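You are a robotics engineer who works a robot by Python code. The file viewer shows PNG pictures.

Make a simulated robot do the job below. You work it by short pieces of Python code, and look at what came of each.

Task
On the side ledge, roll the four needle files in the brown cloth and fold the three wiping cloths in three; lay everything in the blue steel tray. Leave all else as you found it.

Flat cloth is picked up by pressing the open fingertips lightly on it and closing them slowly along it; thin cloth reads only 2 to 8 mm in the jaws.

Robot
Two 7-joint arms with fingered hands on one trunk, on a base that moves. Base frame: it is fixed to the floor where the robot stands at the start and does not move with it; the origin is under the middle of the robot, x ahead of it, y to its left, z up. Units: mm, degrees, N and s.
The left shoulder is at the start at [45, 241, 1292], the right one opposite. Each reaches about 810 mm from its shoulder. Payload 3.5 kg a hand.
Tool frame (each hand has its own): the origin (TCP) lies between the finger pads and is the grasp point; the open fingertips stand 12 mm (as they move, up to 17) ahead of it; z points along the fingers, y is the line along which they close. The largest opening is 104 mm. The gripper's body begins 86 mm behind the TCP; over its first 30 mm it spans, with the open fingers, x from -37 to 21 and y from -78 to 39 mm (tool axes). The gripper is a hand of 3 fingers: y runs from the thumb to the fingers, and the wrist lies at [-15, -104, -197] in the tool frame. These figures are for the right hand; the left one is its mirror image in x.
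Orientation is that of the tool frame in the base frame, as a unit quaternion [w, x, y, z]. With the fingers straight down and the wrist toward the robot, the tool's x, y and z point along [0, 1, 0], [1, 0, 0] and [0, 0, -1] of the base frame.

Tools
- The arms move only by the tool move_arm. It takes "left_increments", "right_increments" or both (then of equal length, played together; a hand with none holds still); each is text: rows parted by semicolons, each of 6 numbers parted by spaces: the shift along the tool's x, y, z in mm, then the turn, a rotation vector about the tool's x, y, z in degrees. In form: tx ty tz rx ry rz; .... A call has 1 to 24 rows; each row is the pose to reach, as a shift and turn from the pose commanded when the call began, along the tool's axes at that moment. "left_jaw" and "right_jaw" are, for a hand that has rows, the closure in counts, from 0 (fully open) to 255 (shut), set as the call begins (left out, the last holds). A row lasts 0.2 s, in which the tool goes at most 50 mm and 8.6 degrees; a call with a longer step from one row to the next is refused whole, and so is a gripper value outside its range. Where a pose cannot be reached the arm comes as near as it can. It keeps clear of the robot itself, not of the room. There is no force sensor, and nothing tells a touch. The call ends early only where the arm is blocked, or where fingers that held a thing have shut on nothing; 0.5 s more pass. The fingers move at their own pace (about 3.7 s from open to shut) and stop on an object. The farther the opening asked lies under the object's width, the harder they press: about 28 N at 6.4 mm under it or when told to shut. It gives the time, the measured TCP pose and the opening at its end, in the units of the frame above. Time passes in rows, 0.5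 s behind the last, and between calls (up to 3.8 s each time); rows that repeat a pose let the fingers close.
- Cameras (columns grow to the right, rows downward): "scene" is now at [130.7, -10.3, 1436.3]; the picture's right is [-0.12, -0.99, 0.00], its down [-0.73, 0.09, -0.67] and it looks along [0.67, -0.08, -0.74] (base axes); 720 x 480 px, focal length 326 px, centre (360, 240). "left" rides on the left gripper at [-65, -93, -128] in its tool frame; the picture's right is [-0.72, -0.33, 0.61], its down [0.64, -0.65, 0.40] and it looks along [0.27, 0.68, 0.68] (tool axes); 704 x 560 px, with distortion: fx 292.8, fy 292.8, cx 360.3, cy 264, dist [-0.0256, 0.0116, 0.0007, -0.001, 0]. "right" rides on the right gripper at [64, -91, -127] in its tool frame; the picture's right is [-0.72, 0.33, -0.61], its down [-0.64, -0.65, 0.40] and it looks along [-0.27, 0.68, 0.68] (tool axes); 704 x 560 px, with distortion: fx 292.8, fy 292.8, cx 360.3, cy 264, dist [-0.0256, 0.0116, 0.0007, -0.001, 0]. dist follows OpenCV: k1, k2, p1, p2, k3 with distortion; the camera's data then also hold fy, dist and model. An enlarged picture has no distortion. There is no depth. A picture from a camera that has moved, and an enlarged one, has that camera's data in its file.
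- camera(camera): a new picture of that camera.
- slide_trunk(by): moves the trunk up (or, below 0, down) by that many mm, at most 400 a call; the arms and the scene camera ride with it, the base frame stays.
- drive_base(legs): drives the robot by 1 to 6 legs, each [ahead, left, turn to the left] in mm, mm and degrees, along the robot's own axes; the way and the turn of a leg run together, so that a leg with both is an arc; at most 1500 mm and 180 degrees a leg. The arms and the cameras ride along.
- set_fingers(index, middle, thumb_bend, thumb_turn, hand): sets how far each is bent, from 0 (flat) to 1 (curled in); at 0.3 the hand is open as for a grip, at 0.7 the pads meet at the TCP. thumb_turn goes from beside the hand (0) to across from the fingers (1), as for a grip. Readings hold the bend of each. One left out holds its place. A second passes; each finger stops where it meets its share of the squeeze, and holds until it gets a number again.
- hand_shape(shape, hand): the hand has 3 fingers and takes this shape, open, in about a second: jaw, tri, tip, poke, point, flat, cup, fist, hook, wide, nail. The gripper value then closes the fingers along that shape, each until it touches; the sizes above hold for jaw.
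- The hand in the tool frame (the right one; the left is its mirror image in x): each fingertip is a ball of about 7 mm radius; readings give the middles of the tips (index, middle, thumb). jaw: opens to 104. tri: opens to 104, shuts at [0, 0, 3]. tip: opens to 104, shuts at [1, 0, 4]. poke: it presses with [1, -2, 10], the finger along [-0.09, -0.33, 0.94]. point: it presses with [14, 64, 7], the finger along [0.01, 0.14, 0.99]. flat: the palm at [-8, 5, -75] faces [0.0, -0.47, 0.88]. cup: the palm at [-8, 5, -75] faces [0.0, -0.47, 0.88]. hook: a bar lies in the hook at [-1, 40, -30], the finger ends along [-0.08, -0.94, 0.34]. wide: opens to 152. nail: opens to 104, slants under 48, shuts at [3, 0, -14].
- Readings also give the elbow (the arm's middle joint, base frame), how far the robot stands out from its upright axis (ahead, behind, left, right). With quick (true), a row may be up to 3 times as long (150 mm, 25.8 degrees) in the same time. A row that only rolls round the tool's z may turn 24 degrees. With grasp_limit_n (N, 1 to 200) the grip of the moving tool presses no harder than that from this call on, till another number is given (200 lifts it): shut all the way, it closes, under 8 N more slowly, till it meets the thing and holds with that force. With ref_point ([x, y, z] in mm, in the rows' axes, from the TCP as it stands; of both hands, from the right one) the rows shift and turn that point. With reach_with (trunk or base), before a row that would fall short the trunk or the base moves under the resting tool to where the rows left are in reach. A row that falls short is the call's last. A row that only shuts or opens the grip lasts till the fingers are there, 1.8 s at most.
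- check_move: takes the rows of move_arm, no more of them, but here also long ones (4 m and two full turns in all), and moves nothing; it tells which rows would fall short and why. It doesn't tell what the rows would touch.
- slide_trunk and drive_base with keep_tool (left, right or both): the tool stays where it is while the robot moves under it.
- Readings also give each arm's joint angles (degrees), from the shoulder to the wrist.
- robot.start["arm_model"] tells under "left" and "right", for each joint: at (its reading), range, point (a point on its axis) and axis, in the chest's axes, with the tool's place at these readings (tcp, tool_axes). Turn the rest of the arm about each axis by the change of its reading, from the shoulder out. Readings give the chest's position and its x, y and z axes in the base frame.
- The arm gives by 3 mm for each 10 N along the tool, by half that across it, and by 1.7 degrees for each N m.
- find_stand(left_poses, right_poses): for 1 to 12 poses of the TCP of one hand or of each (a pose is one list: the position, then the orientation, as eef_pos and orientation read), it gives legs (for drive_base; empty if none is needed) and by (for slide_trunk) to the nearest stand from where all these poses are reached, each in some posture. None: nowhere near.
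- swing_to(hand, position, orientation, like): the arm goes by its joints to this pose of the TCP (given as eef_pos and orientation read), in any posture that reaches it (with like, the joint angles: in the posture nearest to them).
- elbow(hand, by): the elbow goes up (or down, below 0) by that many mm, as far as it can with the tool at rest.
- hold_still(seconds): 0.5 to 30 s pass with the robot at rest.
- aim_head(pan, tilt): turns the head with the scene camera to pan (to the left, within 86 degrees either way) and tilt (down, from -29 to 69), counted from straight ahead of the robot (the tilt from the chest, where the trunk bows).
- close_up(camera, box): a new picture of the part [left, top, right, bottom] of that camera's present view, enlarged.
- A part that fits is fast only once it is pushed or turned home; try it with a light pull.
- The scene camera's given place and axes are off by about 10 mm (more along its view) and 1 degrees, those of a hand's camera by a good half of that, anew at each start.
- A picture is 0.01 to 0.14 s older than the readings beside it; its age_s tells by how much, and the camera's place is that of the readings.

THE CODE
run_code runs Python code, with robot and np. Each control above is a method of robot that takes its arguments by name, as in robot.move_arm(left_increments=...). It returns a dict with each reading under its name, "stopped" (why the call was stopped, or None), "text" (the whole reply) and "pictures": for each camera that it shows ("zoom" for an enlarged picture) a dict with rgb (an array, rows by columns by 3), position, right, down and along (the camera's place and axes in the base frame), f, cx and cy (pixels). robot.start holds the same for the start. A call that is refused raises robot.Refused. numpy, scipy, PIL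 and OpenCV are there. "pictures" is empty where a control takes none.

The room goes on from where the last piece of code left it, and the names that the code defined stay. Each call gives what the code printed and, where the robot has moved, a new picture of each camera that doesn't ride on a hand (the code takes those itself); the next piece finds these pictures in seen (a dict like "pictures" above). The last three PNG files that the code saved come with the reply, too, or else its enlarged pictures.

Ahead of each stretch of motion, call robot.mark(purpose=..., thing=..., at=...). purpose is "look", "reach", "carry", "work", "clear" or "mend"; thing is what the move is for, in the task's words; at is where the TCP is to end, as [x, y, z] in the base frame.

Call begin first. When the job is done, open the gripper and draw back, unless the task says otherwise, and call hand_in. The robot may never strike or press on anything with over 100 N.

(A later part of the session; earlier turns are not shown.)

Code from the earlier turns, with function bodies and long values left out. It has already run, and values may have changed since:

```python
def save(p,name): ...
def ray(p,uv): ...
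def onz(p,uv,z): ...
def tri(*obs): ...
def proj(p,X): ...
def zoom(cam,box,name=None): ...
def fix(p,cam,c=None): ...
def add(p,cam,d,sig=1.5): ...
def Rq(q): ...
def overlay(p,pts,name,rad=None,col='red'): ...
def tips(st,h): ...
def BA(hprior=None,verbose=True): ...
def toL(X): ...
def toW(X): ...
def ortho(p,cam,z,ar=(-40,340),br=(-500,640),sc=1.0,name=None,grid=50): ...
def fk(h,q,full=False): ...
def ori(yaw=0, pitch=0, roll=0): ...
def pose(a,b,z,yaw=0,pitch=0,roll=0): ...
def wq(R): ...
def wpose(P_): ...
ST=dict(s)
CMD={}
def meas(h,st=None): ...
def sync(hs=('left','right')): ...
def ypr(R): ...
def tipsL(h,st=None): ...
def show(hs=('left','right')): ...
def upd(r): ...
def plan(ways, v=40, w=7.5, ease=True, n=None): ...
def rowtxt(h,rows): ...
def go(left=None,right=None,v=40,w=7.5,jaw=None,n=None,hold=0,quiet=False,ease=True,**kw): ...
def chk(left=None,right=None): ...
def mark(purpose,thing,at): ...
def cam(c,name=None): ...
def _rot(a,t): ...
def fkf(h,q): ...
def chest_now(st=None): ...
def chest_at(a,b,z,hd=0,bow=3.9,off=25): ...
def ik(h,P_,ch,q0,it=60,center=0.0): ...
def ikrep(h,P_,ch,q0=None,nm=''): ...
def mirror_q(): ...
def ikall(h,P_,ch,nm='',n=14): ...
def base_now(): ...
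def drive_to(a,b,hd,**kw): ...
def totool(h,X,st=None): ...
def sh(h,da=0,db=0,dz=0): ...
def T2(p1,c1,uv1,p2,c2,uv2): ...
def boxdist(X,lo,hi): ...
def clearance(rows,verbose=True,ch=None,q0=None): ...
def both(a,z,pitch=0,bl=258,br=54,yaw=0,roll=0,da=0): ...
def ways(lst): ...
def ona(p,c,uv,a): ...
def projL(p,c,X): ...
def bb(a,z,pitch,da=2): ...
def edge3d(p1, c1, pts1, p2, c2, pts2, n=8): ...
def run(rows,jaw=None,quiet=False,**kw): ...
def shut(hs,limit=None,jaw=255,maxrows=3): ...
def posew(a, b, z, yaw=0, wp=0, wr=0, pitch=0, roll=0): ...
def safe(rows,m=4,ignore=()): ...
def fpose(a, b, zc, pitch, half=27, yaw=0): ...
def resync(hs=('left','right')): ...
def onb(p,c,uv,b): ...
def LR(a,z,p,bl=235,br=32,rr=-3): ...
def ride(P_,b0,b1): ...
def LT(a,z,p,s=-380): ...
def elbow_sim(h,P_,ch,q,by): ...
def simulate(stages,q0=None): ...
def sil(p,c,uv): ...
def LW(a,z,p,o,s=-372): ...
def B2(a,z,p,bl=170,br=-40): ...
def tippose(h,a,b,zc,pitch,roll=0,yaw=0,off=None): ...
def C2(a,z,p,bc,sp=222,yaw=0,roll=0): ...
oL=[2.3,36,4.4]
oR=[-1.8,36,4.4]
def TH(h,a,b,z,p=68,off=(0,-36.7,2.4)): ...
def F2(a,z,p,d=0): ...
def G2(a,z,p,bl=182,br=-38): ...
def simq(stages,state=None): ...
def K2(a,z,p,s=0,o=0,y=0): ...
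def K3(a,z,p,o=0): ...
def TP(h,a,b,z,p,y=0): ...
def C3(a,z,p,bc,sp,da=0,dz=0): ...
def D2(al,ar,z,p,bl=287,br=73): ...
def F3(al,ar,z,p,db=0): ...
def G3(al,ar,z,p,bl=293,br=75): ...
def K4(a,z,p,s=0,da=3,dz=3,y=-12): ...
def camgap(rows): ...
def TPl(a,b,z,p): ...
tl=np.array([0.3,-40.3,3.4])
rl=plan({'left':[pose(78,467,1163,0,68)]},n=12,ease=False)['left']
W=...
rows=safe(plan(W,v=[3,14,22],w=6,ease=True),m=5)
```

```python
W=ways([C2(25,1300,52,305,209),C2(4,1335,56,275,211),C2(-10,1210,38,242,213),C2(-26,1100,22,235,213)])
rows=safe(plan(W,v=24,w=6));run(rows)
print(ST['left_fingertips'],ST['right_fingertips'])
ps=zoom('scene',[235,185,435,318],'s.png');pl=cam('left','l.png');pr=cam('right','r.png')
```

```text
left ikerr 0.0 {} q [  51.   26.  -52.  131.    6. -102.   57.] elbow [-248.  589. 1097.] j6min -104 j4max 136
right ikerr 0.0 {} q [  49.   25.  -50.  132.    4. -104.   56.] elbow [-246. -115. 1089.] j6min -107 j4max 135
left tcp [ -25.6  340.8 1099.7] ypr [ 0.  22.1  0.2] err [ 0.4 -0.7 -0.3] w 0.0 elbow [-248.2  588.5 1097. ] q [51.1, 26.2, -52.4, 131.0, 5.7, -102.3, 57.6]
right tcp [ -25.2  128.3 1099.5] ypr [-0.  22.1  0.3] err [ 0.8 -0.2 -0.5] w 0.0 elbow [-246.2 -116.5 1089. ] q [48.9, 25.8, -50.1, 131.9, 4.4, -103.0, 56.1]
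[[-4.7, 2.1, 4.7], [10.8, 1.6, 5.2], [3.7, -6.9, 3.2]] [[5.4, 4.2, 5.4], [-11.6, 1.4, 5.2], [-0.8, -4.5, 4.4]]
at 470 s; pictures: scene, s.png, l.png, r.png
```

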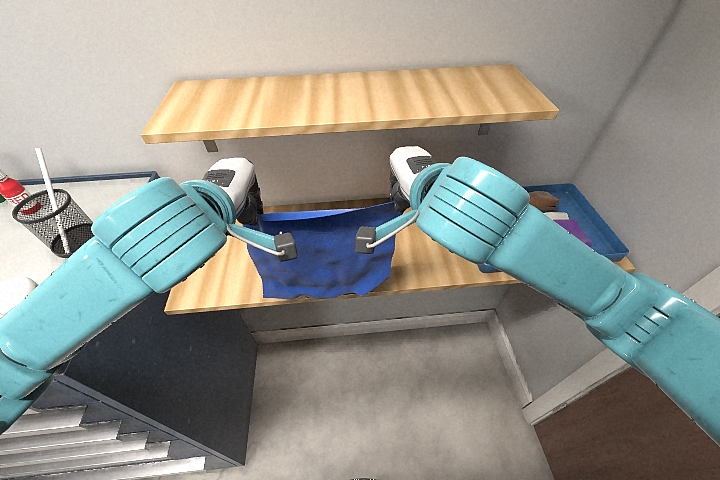

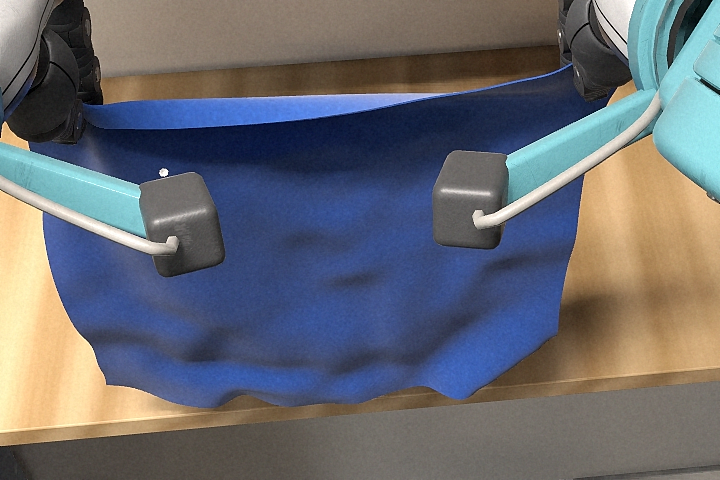

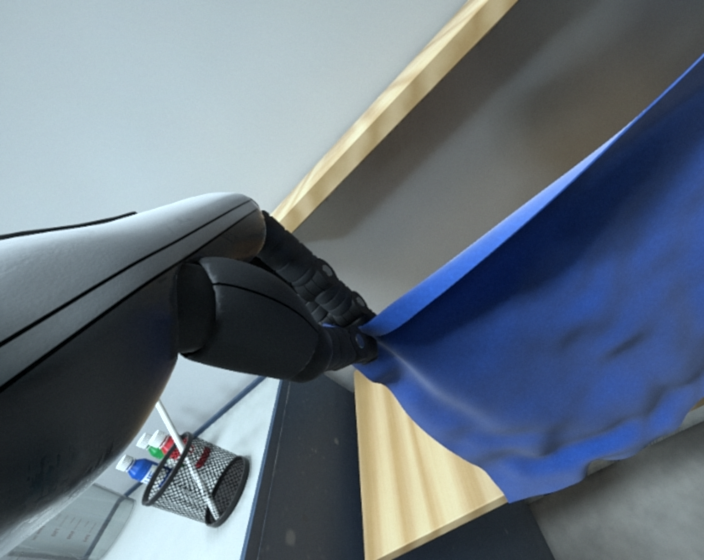

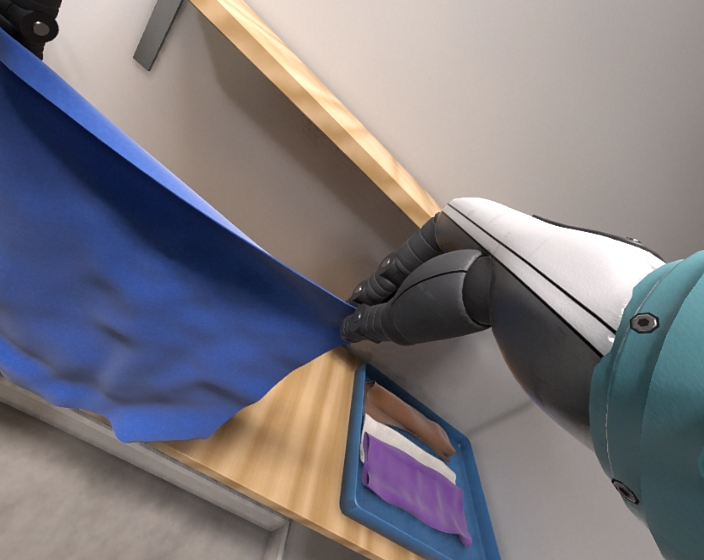

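```python
print(T2(pr,'right',(208,438),ps,'scene',(557,335)),T2(pr,'right',(124,442),ps,'scene',(461,400)),T2(pl,'left',(510,503),ps,'scene',(107,384)))
ps=zoom('scene',[330,240,410,305],'s.png');zr=zoom('right',[90,340,290,480],'r.png')
simulate([('go',ways([C2(-42,1060,14,235,213),C2(-42,1000,12,235,213),C2(28,935,15,235,213)]),25)])
```

```text
(array([-11.9, 126. , 885.1]), np.float64(1.6846611085147203)) (array([-27.9, 181.9, 849.9]), np.float64(1.0648821688946504)) (array([-58. , 357.5, 942.7]), np.float64(1.3455414850143863))
go 9
left ikerr 0.0 {} q [ 41.  26. -58. 105.   0. -75.  61.] elbow [-282.  585. 1061.] j6min -103 j4max 131
right ikerr 0.0 {} q [ 39.  26. -56. 105.  -1. -76.  60.] elbow [-281. -114. 1055.] j6min -105 j4max 132
at 472 s; pictures: s.png, r.png
```

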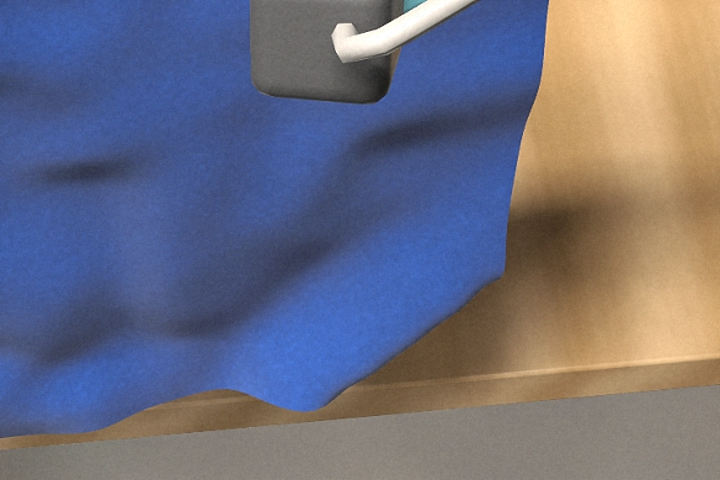

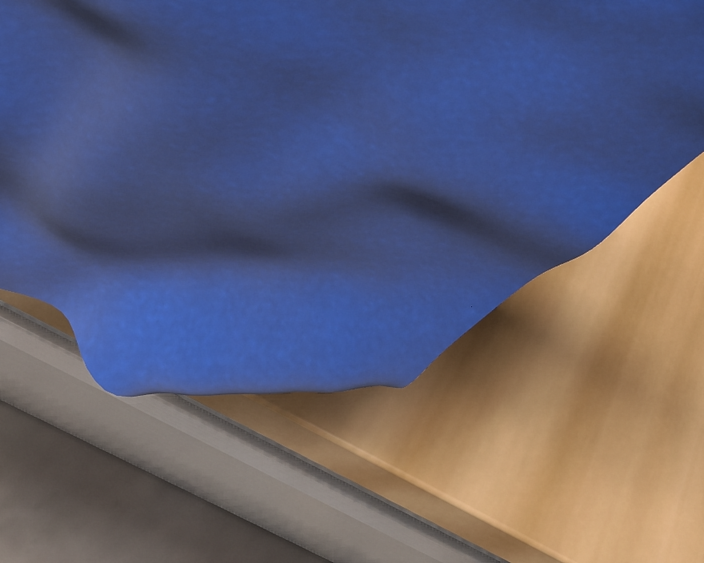

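```python
mark('work','blue wiping cloth: lay it flat on the side ledge',[175,235,885])
W=ways([C2(-44,1060,14,235,214),C2(-44,985,12,235,215),C2(20,915,15,235,215),C2(105,884,15,235,215),C2(150,880,17,235,215)])
run(safe(plan(W,v=[22,26,26,20,14],w=6)))
print(ST['left_fingertips'],ST['right_fingertips'])
ps=zoom('scene',[235,205,435,338],'s.png');ortho(ps,'scene',822,(-90,240),(55,415),2.0,'o.png',20)
```

```text
left ikerr 0.0 {} q [ 51.  12. -59.  62.   1. -47.  59.] elbow [-234.  516. 1083.] j6min -104 j4max 131
right ikerr 0.0 {} q [ 50.  13. -57.  63.  -1. -48.  58.] elbow [-233.  -49. 1078.] j6min -105 j4max 132
left tcp [151.1 342.1 879.8] ypr [-0.1 16.7 -0. ] err [ 1.1 -0.4 -0.2] w 0.0 elbow [-233.8  512.8 1083. ] q [51.2, 11.6, -57.8, 61.0, 0.8, -47.0, 57.5]
right tcp [150.9 127.4 879.8] ypr [ 0.  16.8  0.2] err [ 0.9 -0.1 -0.2] w 0.0 elbow [-232.2  -47.3 1079. ] q [50.0, 12.7, -56.2, 62.9, -0.1, -48.2, 57.7]
[[-4.7, 2.1, 4.7], [11.8, 2.8, 4.9], [3.7, -6.9, 3.2]] [[5.4, 4.2, 5.4], [-11.6, 1.4, 5.2], [-0.8, -4.5, 4.4]]
at 476 s; pictures: scene, s.png, o.png
```

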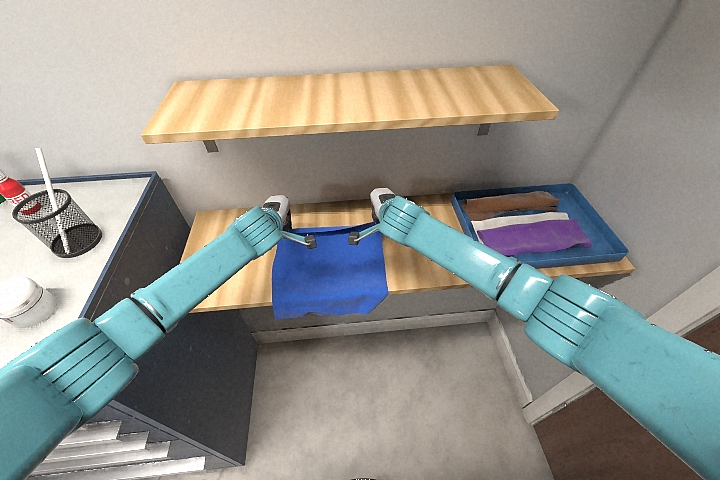

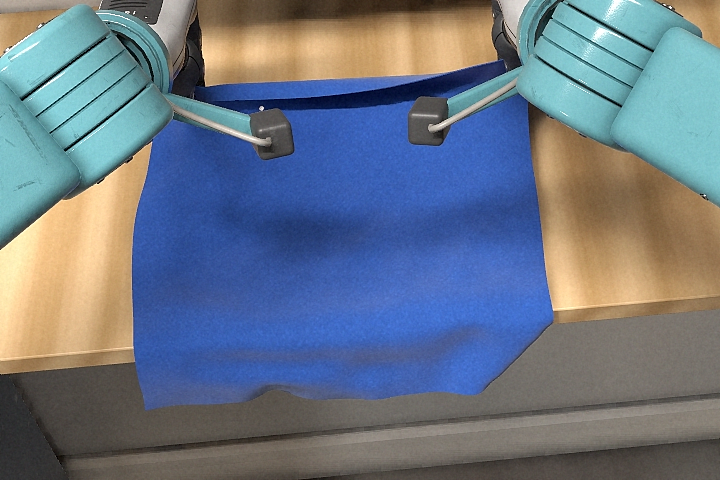

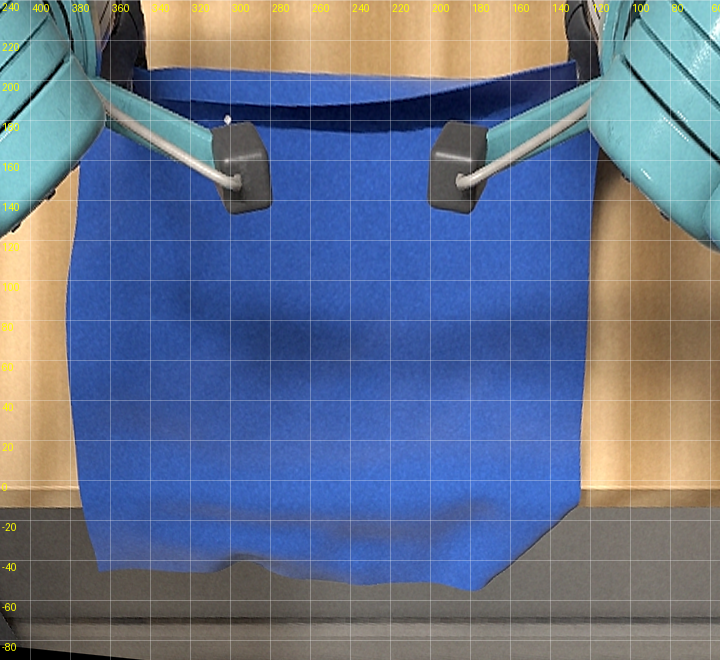

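```python
W={'left':[pose(168,342,882,0,18)],'right':[pose(176,127,882,0,18)]}
run(safe(plan(W,v=6,w=6)))
ps=zoom('scene',[235,205,435,338],'s.png');ortho(ps,'scene',822,(-90,240),(55,415),2.0,'o.png',20);z2=zoom('scene',[345,275,405,325],'z.png')
```

```text
left ikerr 0.0 {} q [ 53.   9. -58.  55.  -0. -43.  58.] elbow [-226.  501. 1090.] j6min -47 j4max 61
right ikerr 0.0 {} q [ 53.   9. -56.  53.  -0. -43.  57.] elbow [-220.  -29. 1092.] j6min -48 j4max 62
left tcp [168.5 341.7 881.1] ypr [-0.1 17.8 -0.2] err [ 0.5 -0.3 -0.9] w 0.0 elbow [-225.6  500.  1091. ] q [53.3, 9.0, -57.4, 54.3, 0.3, -43.1, 57.3]
right tcp [176.2 127.2 881.7] ypr [ 0.  17.8  0.1] err [ 0.2  0.2 -0.3] w 0.0 elbow [-220.   -29.1 1092. ] q [53.3, 9.1, -55.8, 53.1, 0.1, -42.6, 56.7]
at 479 s; pictures: scene, s.png, o.png, z.png
```

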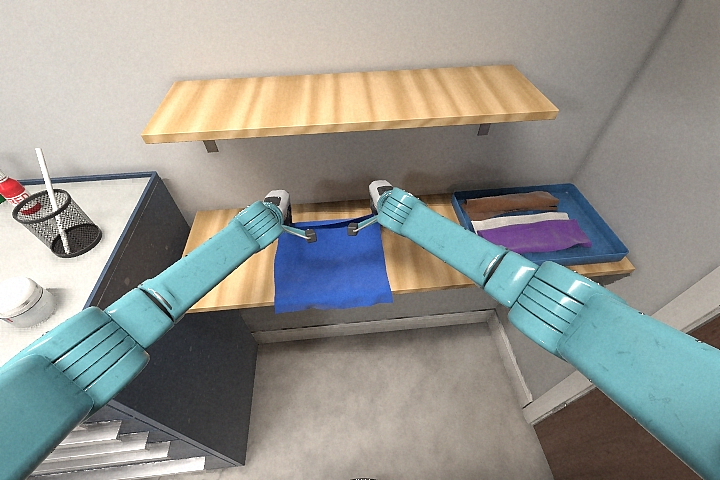

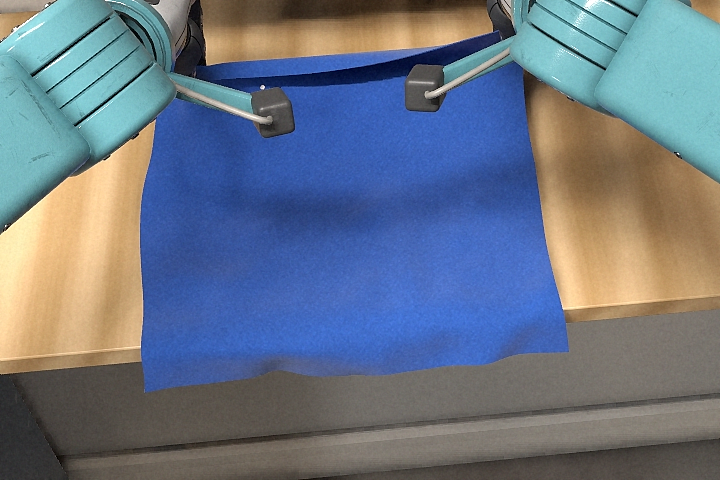

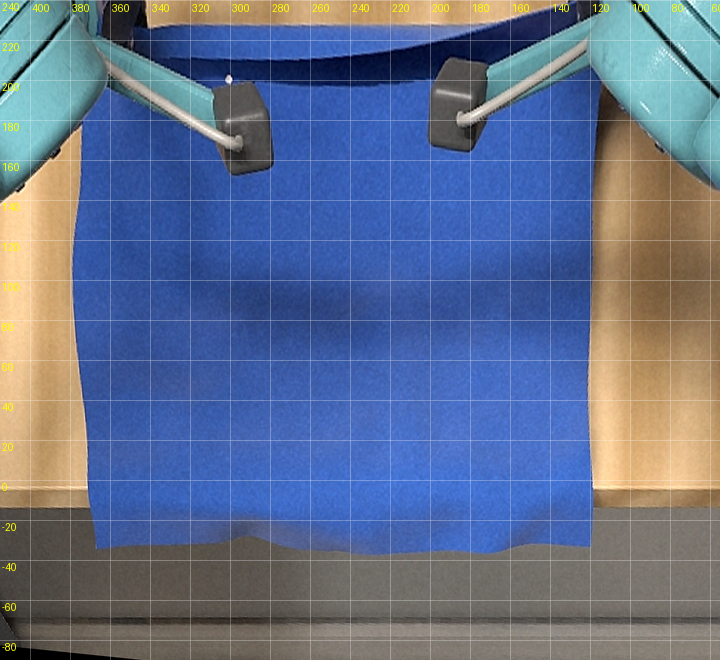

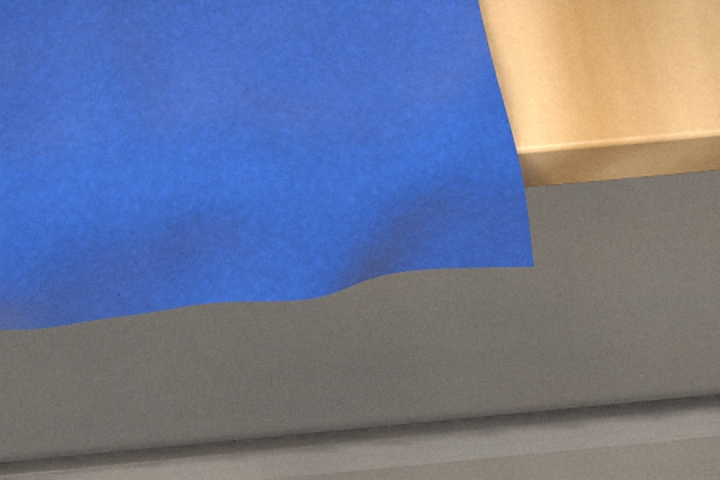

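```python
mark('work','blue wiping cloth: fold the first third',[92,237,839])
W=ways([D2(160,163,889,20,343,128),D2(138,136,885,24,344,129),D2(114,109,865,24,345,130),D2(96,90,839,20,345,130)])
run(safe(plan(W,v=[11,15,15,12],w=5)))
ps=zoom('scene',[245,205,425,325],'s.png');pl=cam('left','l.png');pr=cam('right','r.png');ortho(ps,'scene',826,(-70,200),(55,415),2.0,'o.png',20)
```

```text
left ikerr 0.0 {} q [ 40.  16. -58.  73. -13. -48.  67.] elbow [-279.  537. 1045.] j6min -48 j4max 74
right ikerr 0.0 {} q [ 38.  17. -57.  75. -14. -50.  68.] elbow [-280.  -69. 1040.] j6min -50 j4max 76
left tcp [ 96.5 344.7 838.8] ypr [ 0.1 20.  -0.1] err [ 0.5 -0.3 -0.2] w 0.0 elbow [-278.3  536.9 1046. ] q [40.1, 16.3, -58.5, 72.6, -13.2, -48.1, 68.0]
right tcp [ 90.5 130.2 839.3] ypr [ 0.  20.3  0.4] err [0.5 0.2 0.3] w 0.0 elbow [-280.1  -70.3 1040. ] q [38.1, 17.0, -57.0, 75.4, -14.5, -49.7, 68.1]
at 481 s; pictures: scene, l.png, r.png, o.png
```

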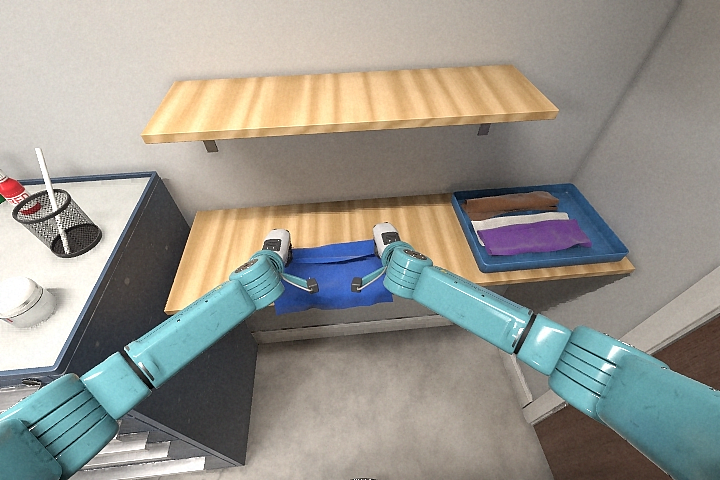

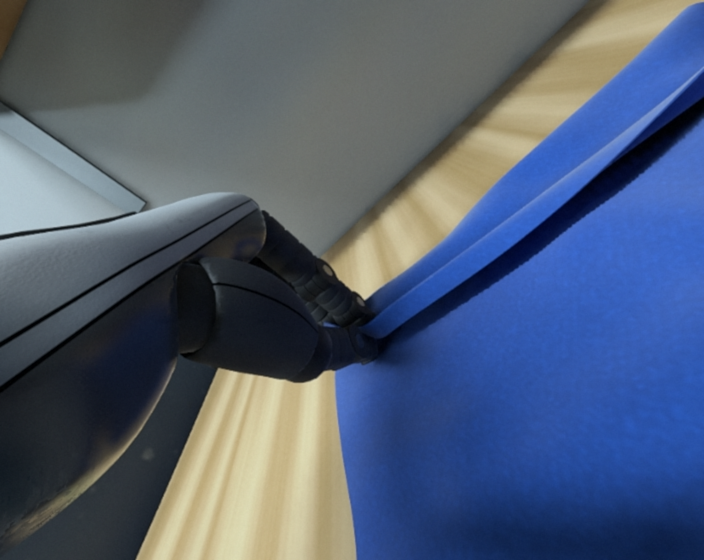

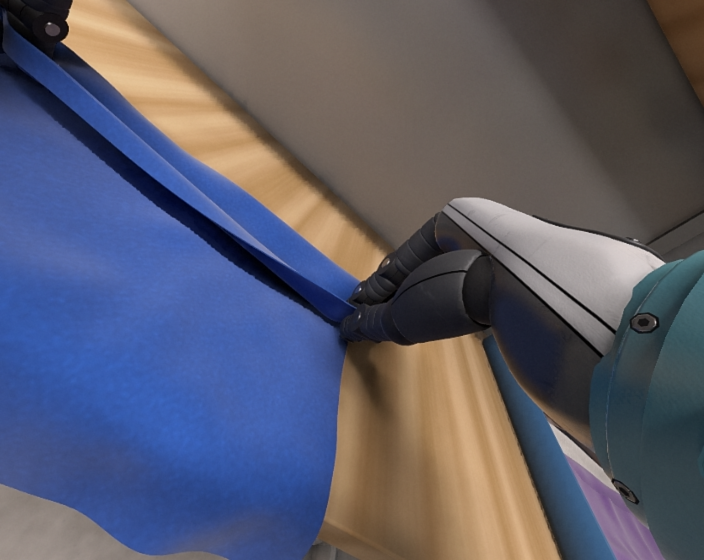

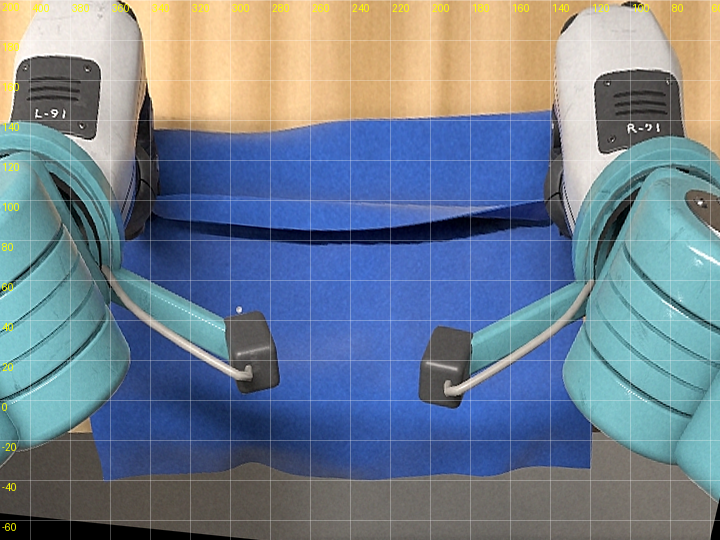

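```python
mark('reach','blue wiping cloth, free edge over the front of the ledge',[-45,245,806])
def E2(al,ar,z,p,bl=345,br=130): return pose(al,bl,z,0,p),pose(ar,br,z,0,p)
W=ways([E2(95,88,844,19),E2(92,85,853,19),E2(80,74,876,24),E2(0,0,880,42,349,134),E2(-52,-52,848,60,353,137),E2(-46,-46,806,68,354,138)])
rows=safe(plan(W,v=[1.7,4,10,28,28,20],w=8,ease=False),m=2);print(len(rows['left']))
run(rows,jaw={'left':113,'right':113})
ps=zoom('scene',[245,225,415,338],'s.png');pl=cam('left','l.png');pr=cam('right','r.png')
```

```text
left ikerr 0.0 {} q [  17.   13.  -69.   55. -105.  -75.  141.] elbow [-391.  517.  986.] j6min -75 j4max 98
right ikerr 0.0 {} q [  17.   10.  -70.   53. -104.  -76.  139.] elbow [-383.  -33.  985.] j6min -76 j4max 97
16
left tcp [-45.3 353.9 805.7] ypr [ 0.4 68.2 -0.7] err [ 0.7 -0.1 -0.3] w 58.0 elbow [-384.7  518.5  988. ] q [17.9, 13.5, -72.0, 54.2, -102.4, -76.3, 141.4]
right tcp [-45.  138.3 806.8] ypr [-0.7 68.4  0.7] err [1.  0.3 0.8] w 57.1 elbow [-378.5  -32.8  986. ] q [18.0, 10.3, -72.2, 52.2, -101.8, -77.8, 139.6]
at 485 s; pictures: scene, s.png, l.png, r.png
```

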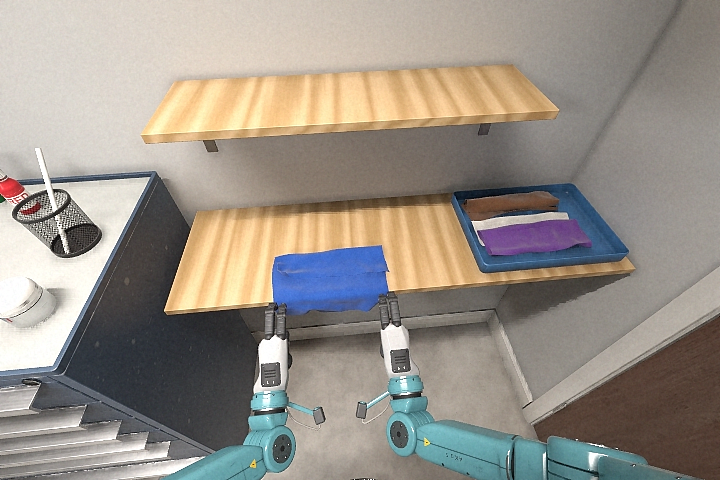

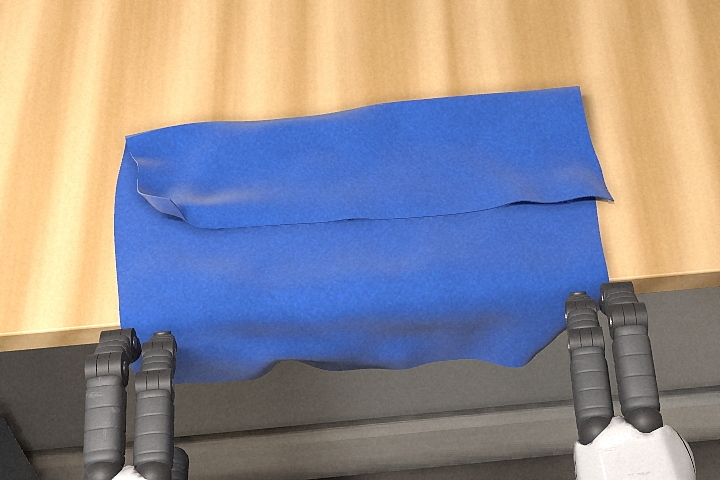

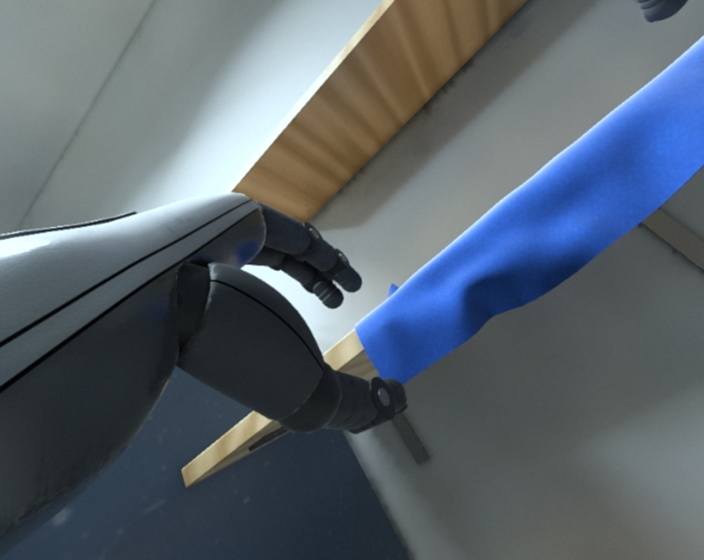

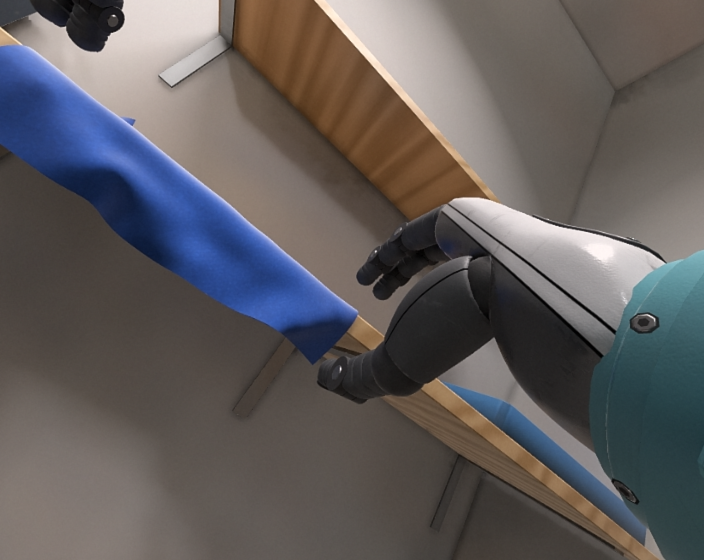

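```python
ortho(ps,'scene',826,(-70,200),(55,415),2.0,'o.png',20)
z2=zoom('scene',[268,250,308,285],'z.png')
eS=[(135,385),(175,383),(230,383),(255,378),(285,360),(330,370),(400,369),(460,359),(520,367),(566,326),(590,325)]
print(edge3d(pl,'left',[(405,384),(440,360),(470,338),(500,313),(560,283),(640,223)],ps,'scene',eS).round(1))
print(edge3d(pr,'right',[(120,237),(180,277),(230,306),(275,329),(295,345),(313,364)],ps,'scene',eS).round(1))
for a in (0,-8,-14): print(a,ona(pr,'right',(313,364),a).round(0),ona(pr,'right',(275,329),a).round(0),ona(pl,'left',(405,384),a).round(0))
fs=fix(ps,'scene')
for n,uv in dict(foldL=(125,136),foldM=(380,103),foldR=(580,86),HL=(200,227),HM=(380,219),HR=(613,201),edgeL=(119,322),edgeR=(609,272)).items(): print(n,toL(onz(fs,uv,827 if n[0]!='e' else 821)).round(1))
print(T2(pl,'left',(391,284),pr,'right',(135,119)))
zr=zoom('right',[240,280,400,410],'r.png')
```

```text
[[-11.3 362.4 771.2   0.2]
 [-13.7 334.9 771.    0.1]
 [-13.5 313.2 771.5   0.1]
 [ -6.4 292.4 773.2   0.1]
 [-12.1 259.6 768.3   0. ]
 [-13.5 216.3 769.8   0. ]]
[[-10.8 271.  768.    0.2]
 [-14.4 233.2 768.9   0.2]
 [-13.8 201.6 771.9   0.3]
 [-23.6 172.2 775.7   0.2]
 [ -8.  152.  775.8   0.2]
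 [ -0.8 131.  772.7   0.2]]
0 [  0. 131. 773.] [  0. 168. 777.] [  0. 367. 771.]
-8 [ -8. 133. 772.] [ -8. 169. 777.] [ -8. 364. 771.]
-14 [-14. 136. 772.] [-14. 171. 776.] [-14. 361. 771.]
foldL [113.1 377.6 827. ]
foldM [122.  235.5 827. ]
foldR [122.6 121.2 827. ]
HL [ 47.3 333.8 827. ]
HM [ 42.6 239.3 827. ]
HR [ 41.2 115.2 827. ]
edgeL [ -2.4 373.5 821. ]
edgeR [  1.3 123.3 821. ]
(array([ 60.7, 350.8, 847.3]), np.float64(0.3565316455723484))
at 485 s; pictures: o.png, z.png, r.png
```

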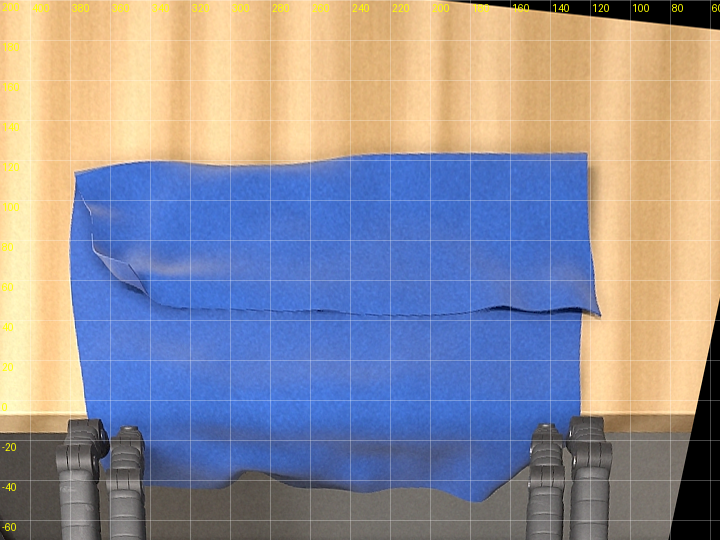

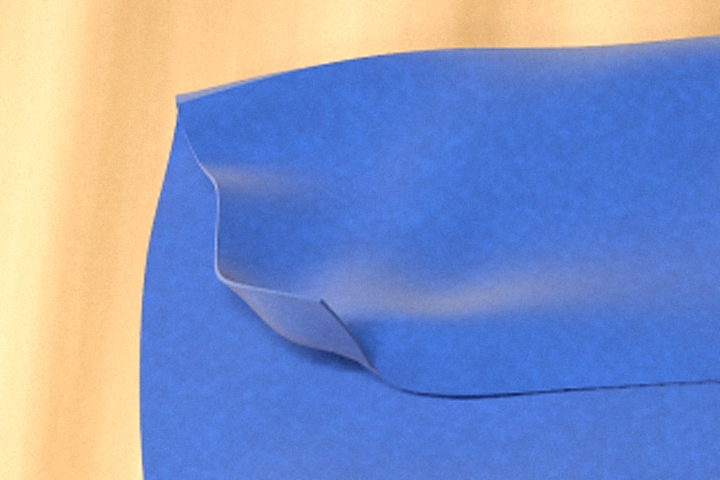

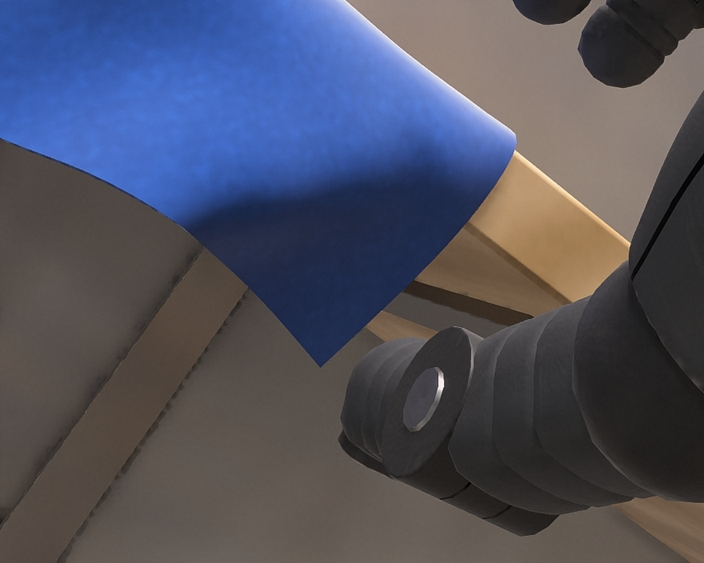

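```python
show()
zs=zoom('scene',[245,225,415,338],'s.png');pl=cam('left','l.png');pr=cam('right','r.png')
```

```text
left tcp [-45.3 353.9 805.7] ypr [ 0.4 68.2 -0.7] err [ 0.7 -0.1 -0.3] w 58.0 elbow [-384.7  518.5  988. ] q [17.9, 13.5, -72.0, 54.2, -102.4, -76.3, 141.4]
right tcp [-45.  138.3 806.8] ypr [-0.7 68.4  0.7] err [1.  0.3 0.8] w 57.1 elbow [-378.5  -32.8  986. ] q [18.0, 10.3, -72.2, 52.2, -101.8, -77.8, 139.6]
at 485 s; pictures: s.png, l.png, r.png
```

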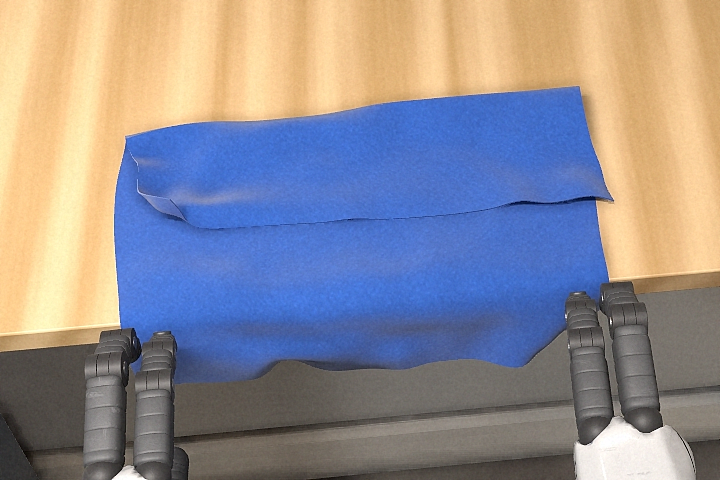

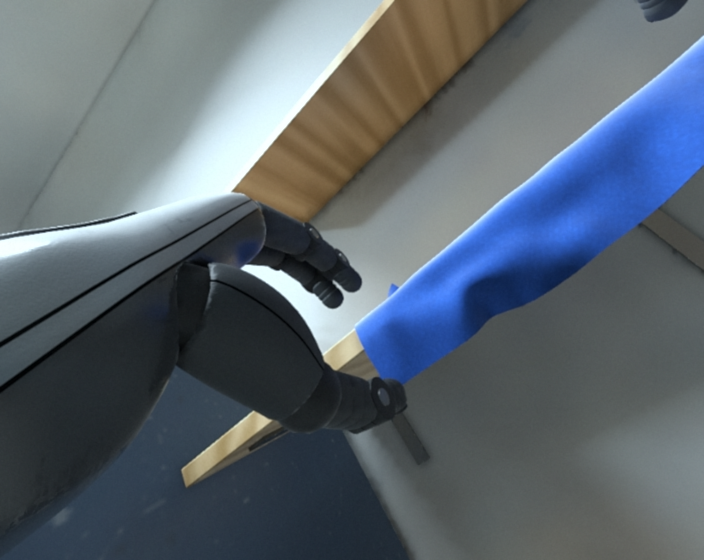

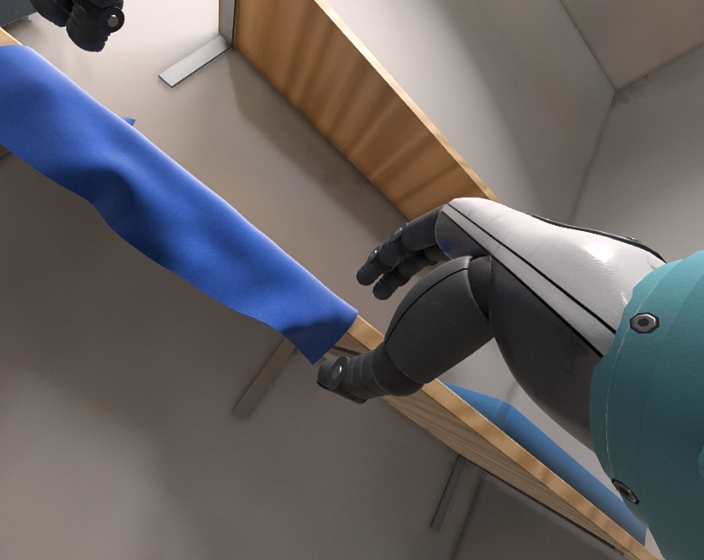

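```python
z1=zoom('scene',[265,248,305,288],'s.png')
ortho(zs,'scene',826,(-30,150),(100,400),3.0,'o.png',grid=20);
print(oL,oR,ST['left_fingertips'],ST['right_fingertips'])
print(tipsL('left'),tipsL('right'))
```

```text
[2.3, 36, 4.4] [-1.8, 36, 4.4] [[-6.2, 36.3, 4.1], [11.2, 35.5, 4.0], [0.2, -37.0, 2.8]] [[5.7, 35.5, 3.3], [-10.9, 35.9, 4.2], [-0.3, -36.6, 2.5]]
[[-28.  347.8 837.9]
 [-28.4 365.2 837.1]
 [-56.4 354.  770.3]] [[-28.9 143.9 838.6]
 [-27.9 127.3 838.6]
 [-56.2 138.2 771.8]]
at 485 s; pictures: s.png, o.png
```

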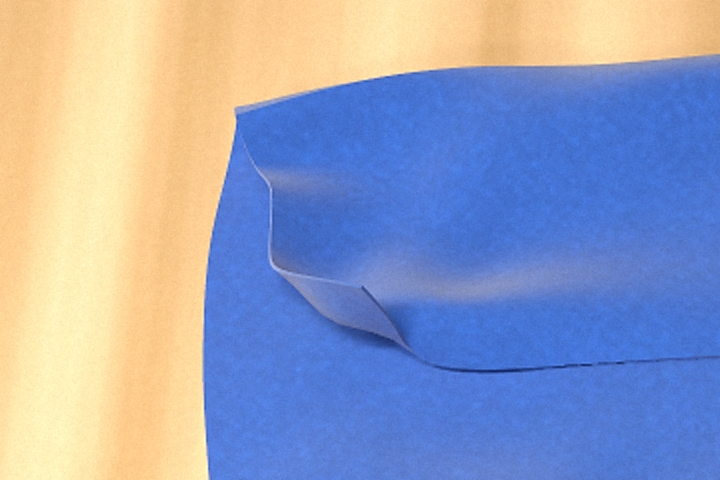

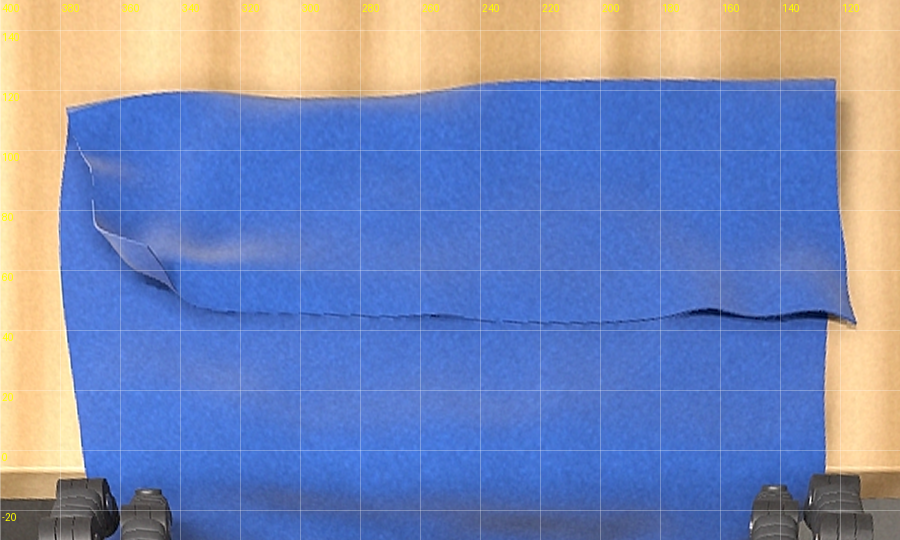

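```python
L='left';Rr_='right'
W1=[TH(L,-54,348,825,58),TH(L,-10,332,858,46),TH(L,55,326,856,38),TH(L,73,331,838,36)]
W2=[TH(L,66,342,834.5,36),TH(L,52,358,833,36),TH(L,41,370,832.5,36)]
W3=[TH(L,30,375,846,40),TH(L,-30,368,848,52),TH(L,-58,358,810,62),TH(L,-56,354,770,68)]
rows=plan({L:W1+W2+W3},[45,45,40,25,14,12,12,22,45,45,40])
print(len(rows[L]));clearance(rows)
print(min(np.linalg.norm((l[0]+l[1].apply([-65,-93,-128]))-(CMD['right'][0]+CMD['right'][1].apply([64,-91,-127]))) for l in rows[L]))
for r in rows[L]: print((r[0]+r[1].apply([0,-36.7,2.4])).round(0),ypr(r[1]).round(0))
```

```text
16
left ikerr 0.0 {} q [  15.   12.  -64.   54. -109.  -73.  142.] elbow [-397.  512.  984.] j6min -73 j4max 94
87.03758779953648
[-58. 352. 796.] [ 0. 64.  0.]
[-52. 347. 830.] [ 0. 57.  0.]
[-25. 336. 854.] [ 0. 49.  0.]
[ 11. 329. 858.] [ 0. 43.  0.]
[ 50. 326. 857.] [ 0. 39.  0.]
[ 71. 329. 842.] [ 0. 37.  0.]
[ 69. 338. 835.] [ 0. 36.  0.]
[ 61. 348. 834.] [ 0. 36.  0.]
[ 53. 357. 833.] [ 0. 36.  0.]
[ 45. 366. 833.] [ 0. 36.  0.]
[ 36. 373. 839.] [ 0. 38.  0.]
[ 14. 374. 848.] [ 0. 44.  0.]
[-27. 369. 848.] [ 0. 51.  0.]
[-54. 361. 826.] [ 0. 59.  0.]
[-57. 356. 790.] [ 0. 65.  0.]
[-56. 354. 770.] [ 0. 68.  0.]
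at 485 s; pictures: none, as the robot has not moved
```

```python
mark('work','blue wiping cloth: smooth the raised corner flat',W2[-1][0])
run(safe(rows))
zs=zoom('scene',[245,225,415,338],'s.png');z1=zoom('scene',[265,248,305,288],'s2.png');pl=cam('left','l.png')
```

```text
left ikerr 0.0 {} q [  15.   12.  -64.   54. -109.  -73.  142.] elbow [-397.  512.  984.] j6min -73 j4max 94
left tcp [-43.9 353.5 805.1] ypr [-0.3 68.   0.2] err [ 0.6 -0.5  0.2] w 58.0 elbow [-391.1  514.4  986. ] q [16.3, 12.6, -67.8, 53.9, -106.1, -74.1, 141.6]
at 488 s; pictures: scene, s.png, s2.png, l.png
```

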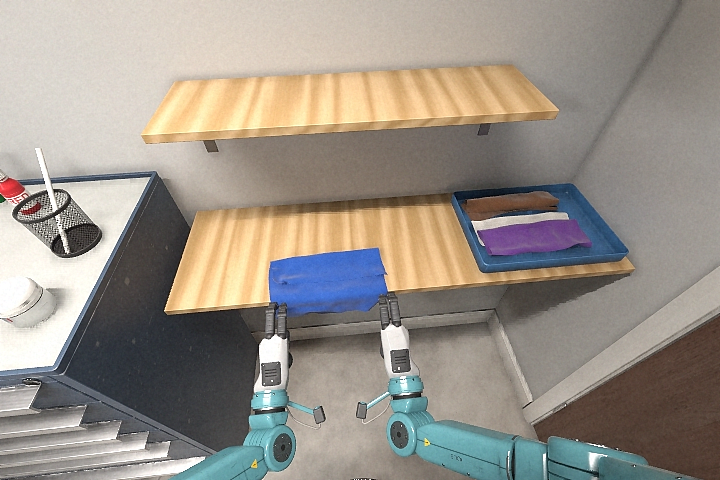

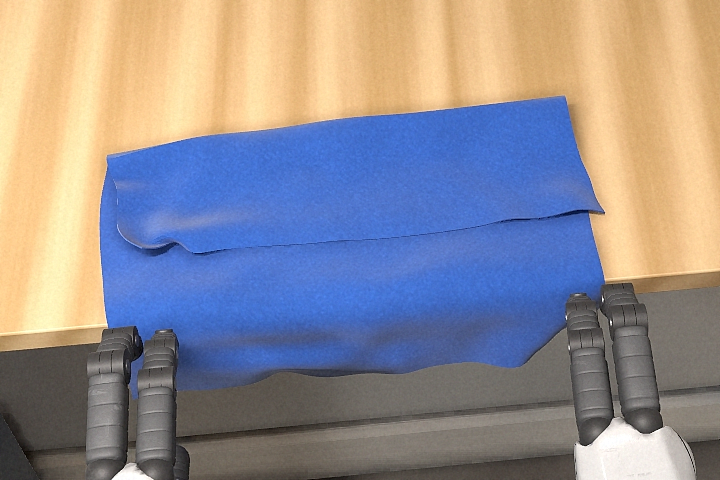

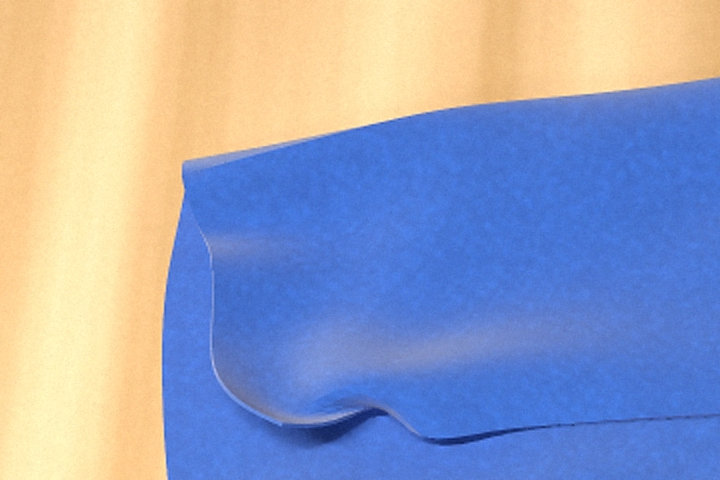

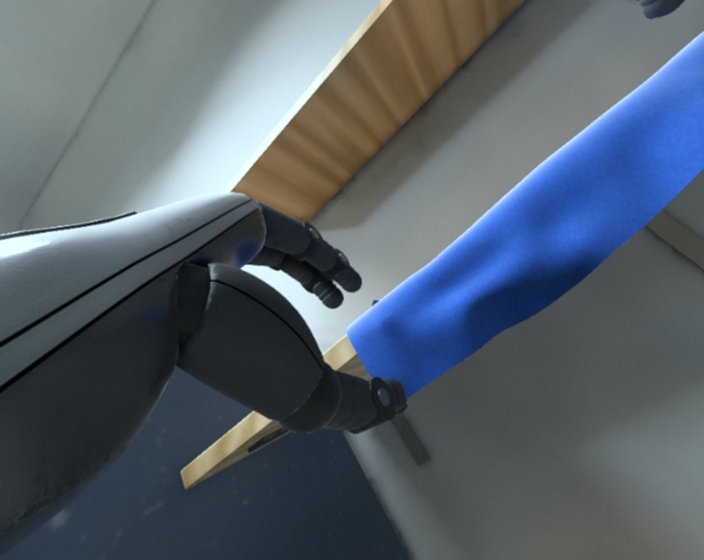

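```python
pr=cam('right')
ortho(zs,'scene',826,(-40,140),(100,400),3.0,'o.png',grid=20);
zl=zoom('left',[320,240,560,430],'l.png');zr=zoom('right',[200,220,420,400],'r.png')
```

```text
at 488 s; pictures: o.png, l.png, r.png
```

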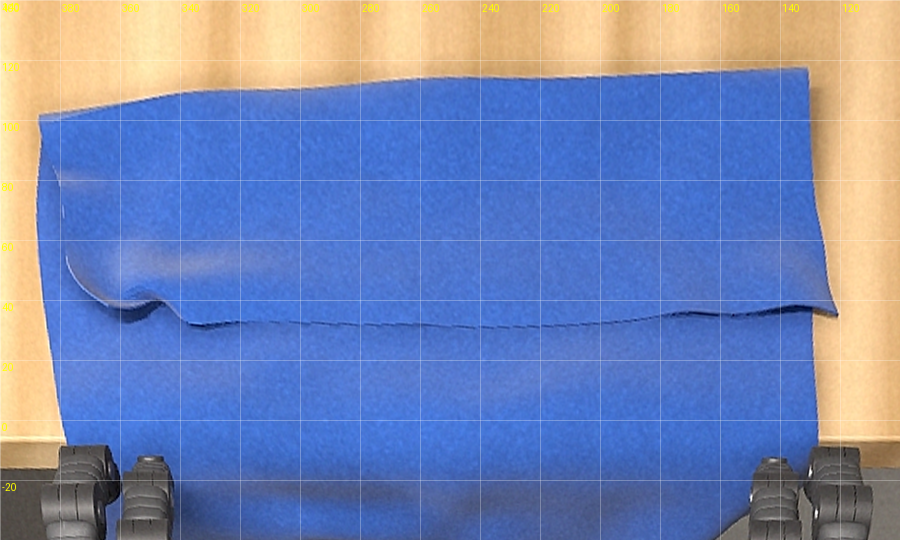

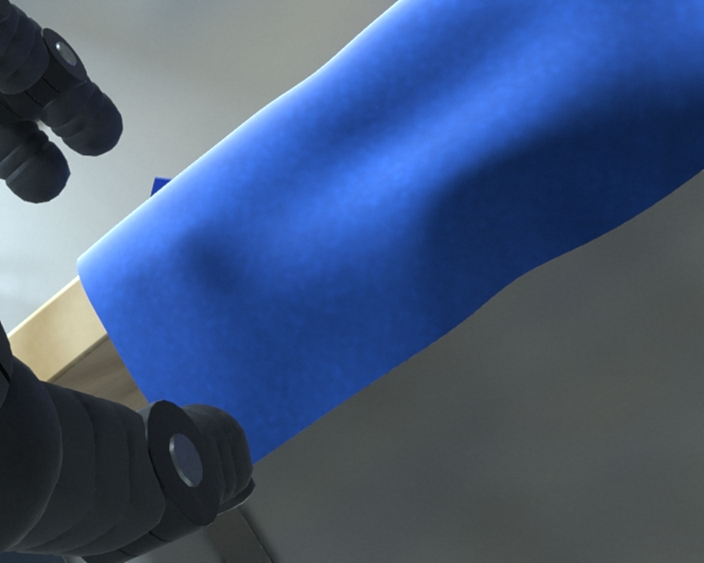

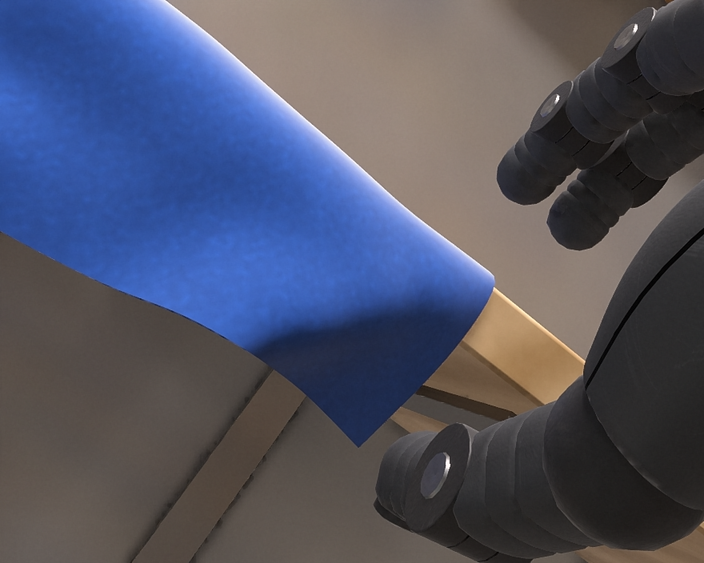

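```python
for a_ in(-16,-10,-4,2,8):
    print(a_,'R corner',ona(zr,'right',(360,447),a_).round(0),ona(zr,'right',(268,365),a_).round(0),'L',ona(zl,'left',(255,463),a_).round(0),ona(zl,'left',(400,365),a_).round(0))
print('side edges at top',ona(zr,'right',(494,283),-4).round(0),ona(zl,'left',(78,265),-4).round(0))
print(edge3d(zl,'left',[(255,463),(330,413),(400,365),(470,316),(530,270)],zs,'scene',[(130,398),(180,392),(220,390),(260,380),(285,371),(330,377),(380,375),(430,365),(480,364),(520,368),(565,340)]).round(0))
print(edge3d(zr,'right',[(0,232),(100,283),(190,320),(268,365)],zs,'scene',[(285,371),(330,377),(380,375),(430,365),(480,364),(520,368),(545,355),(565,340)]).round(0))
save(pl,'l.png');save(pr,'r.png')
```

```text
-16 R corner [-16. 137. 772.] [-16. 163. 774.] L [-16. 363. 763.] [-16. 327. 763.]
-10 R corner [-10. 134. 772.] [-10. 162. 775.] L [-10. 366. 763.] [-10. 328. 763.]
-4 R corner [ -4. 132. 772.] [ -4. 161. 775.] L [ -4. 368. 763.] [ -4. 330. 763.]
2 R corner [  2. 130. 772.] [  2. 159. 775.] L [  2. 371. 763.] [  2. 331. 762.]
8 R corner [  8. 128. 772.] [  8. 158. 775.] L [  8. 374. 762.] [  8. 333. 762.]
side edges at top [ -4. 127. 821.] [ -4. 380. 821.]
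[[-13. 364. 763.   0.]
 [-13. 345. 763.   0.]
 [-13. 328. 763.   0.]
 [-10. 312. 763.   0.]
 [ -7. 298. 764.   0.]]
[[-12. 220. 766.   0.]
 [-15. 200. 769.   0.]
 [-20. 183. 772.   0.]
 [-20. 164. 774.   0.]]
at 488 s; pictures: l.png, r.png
```

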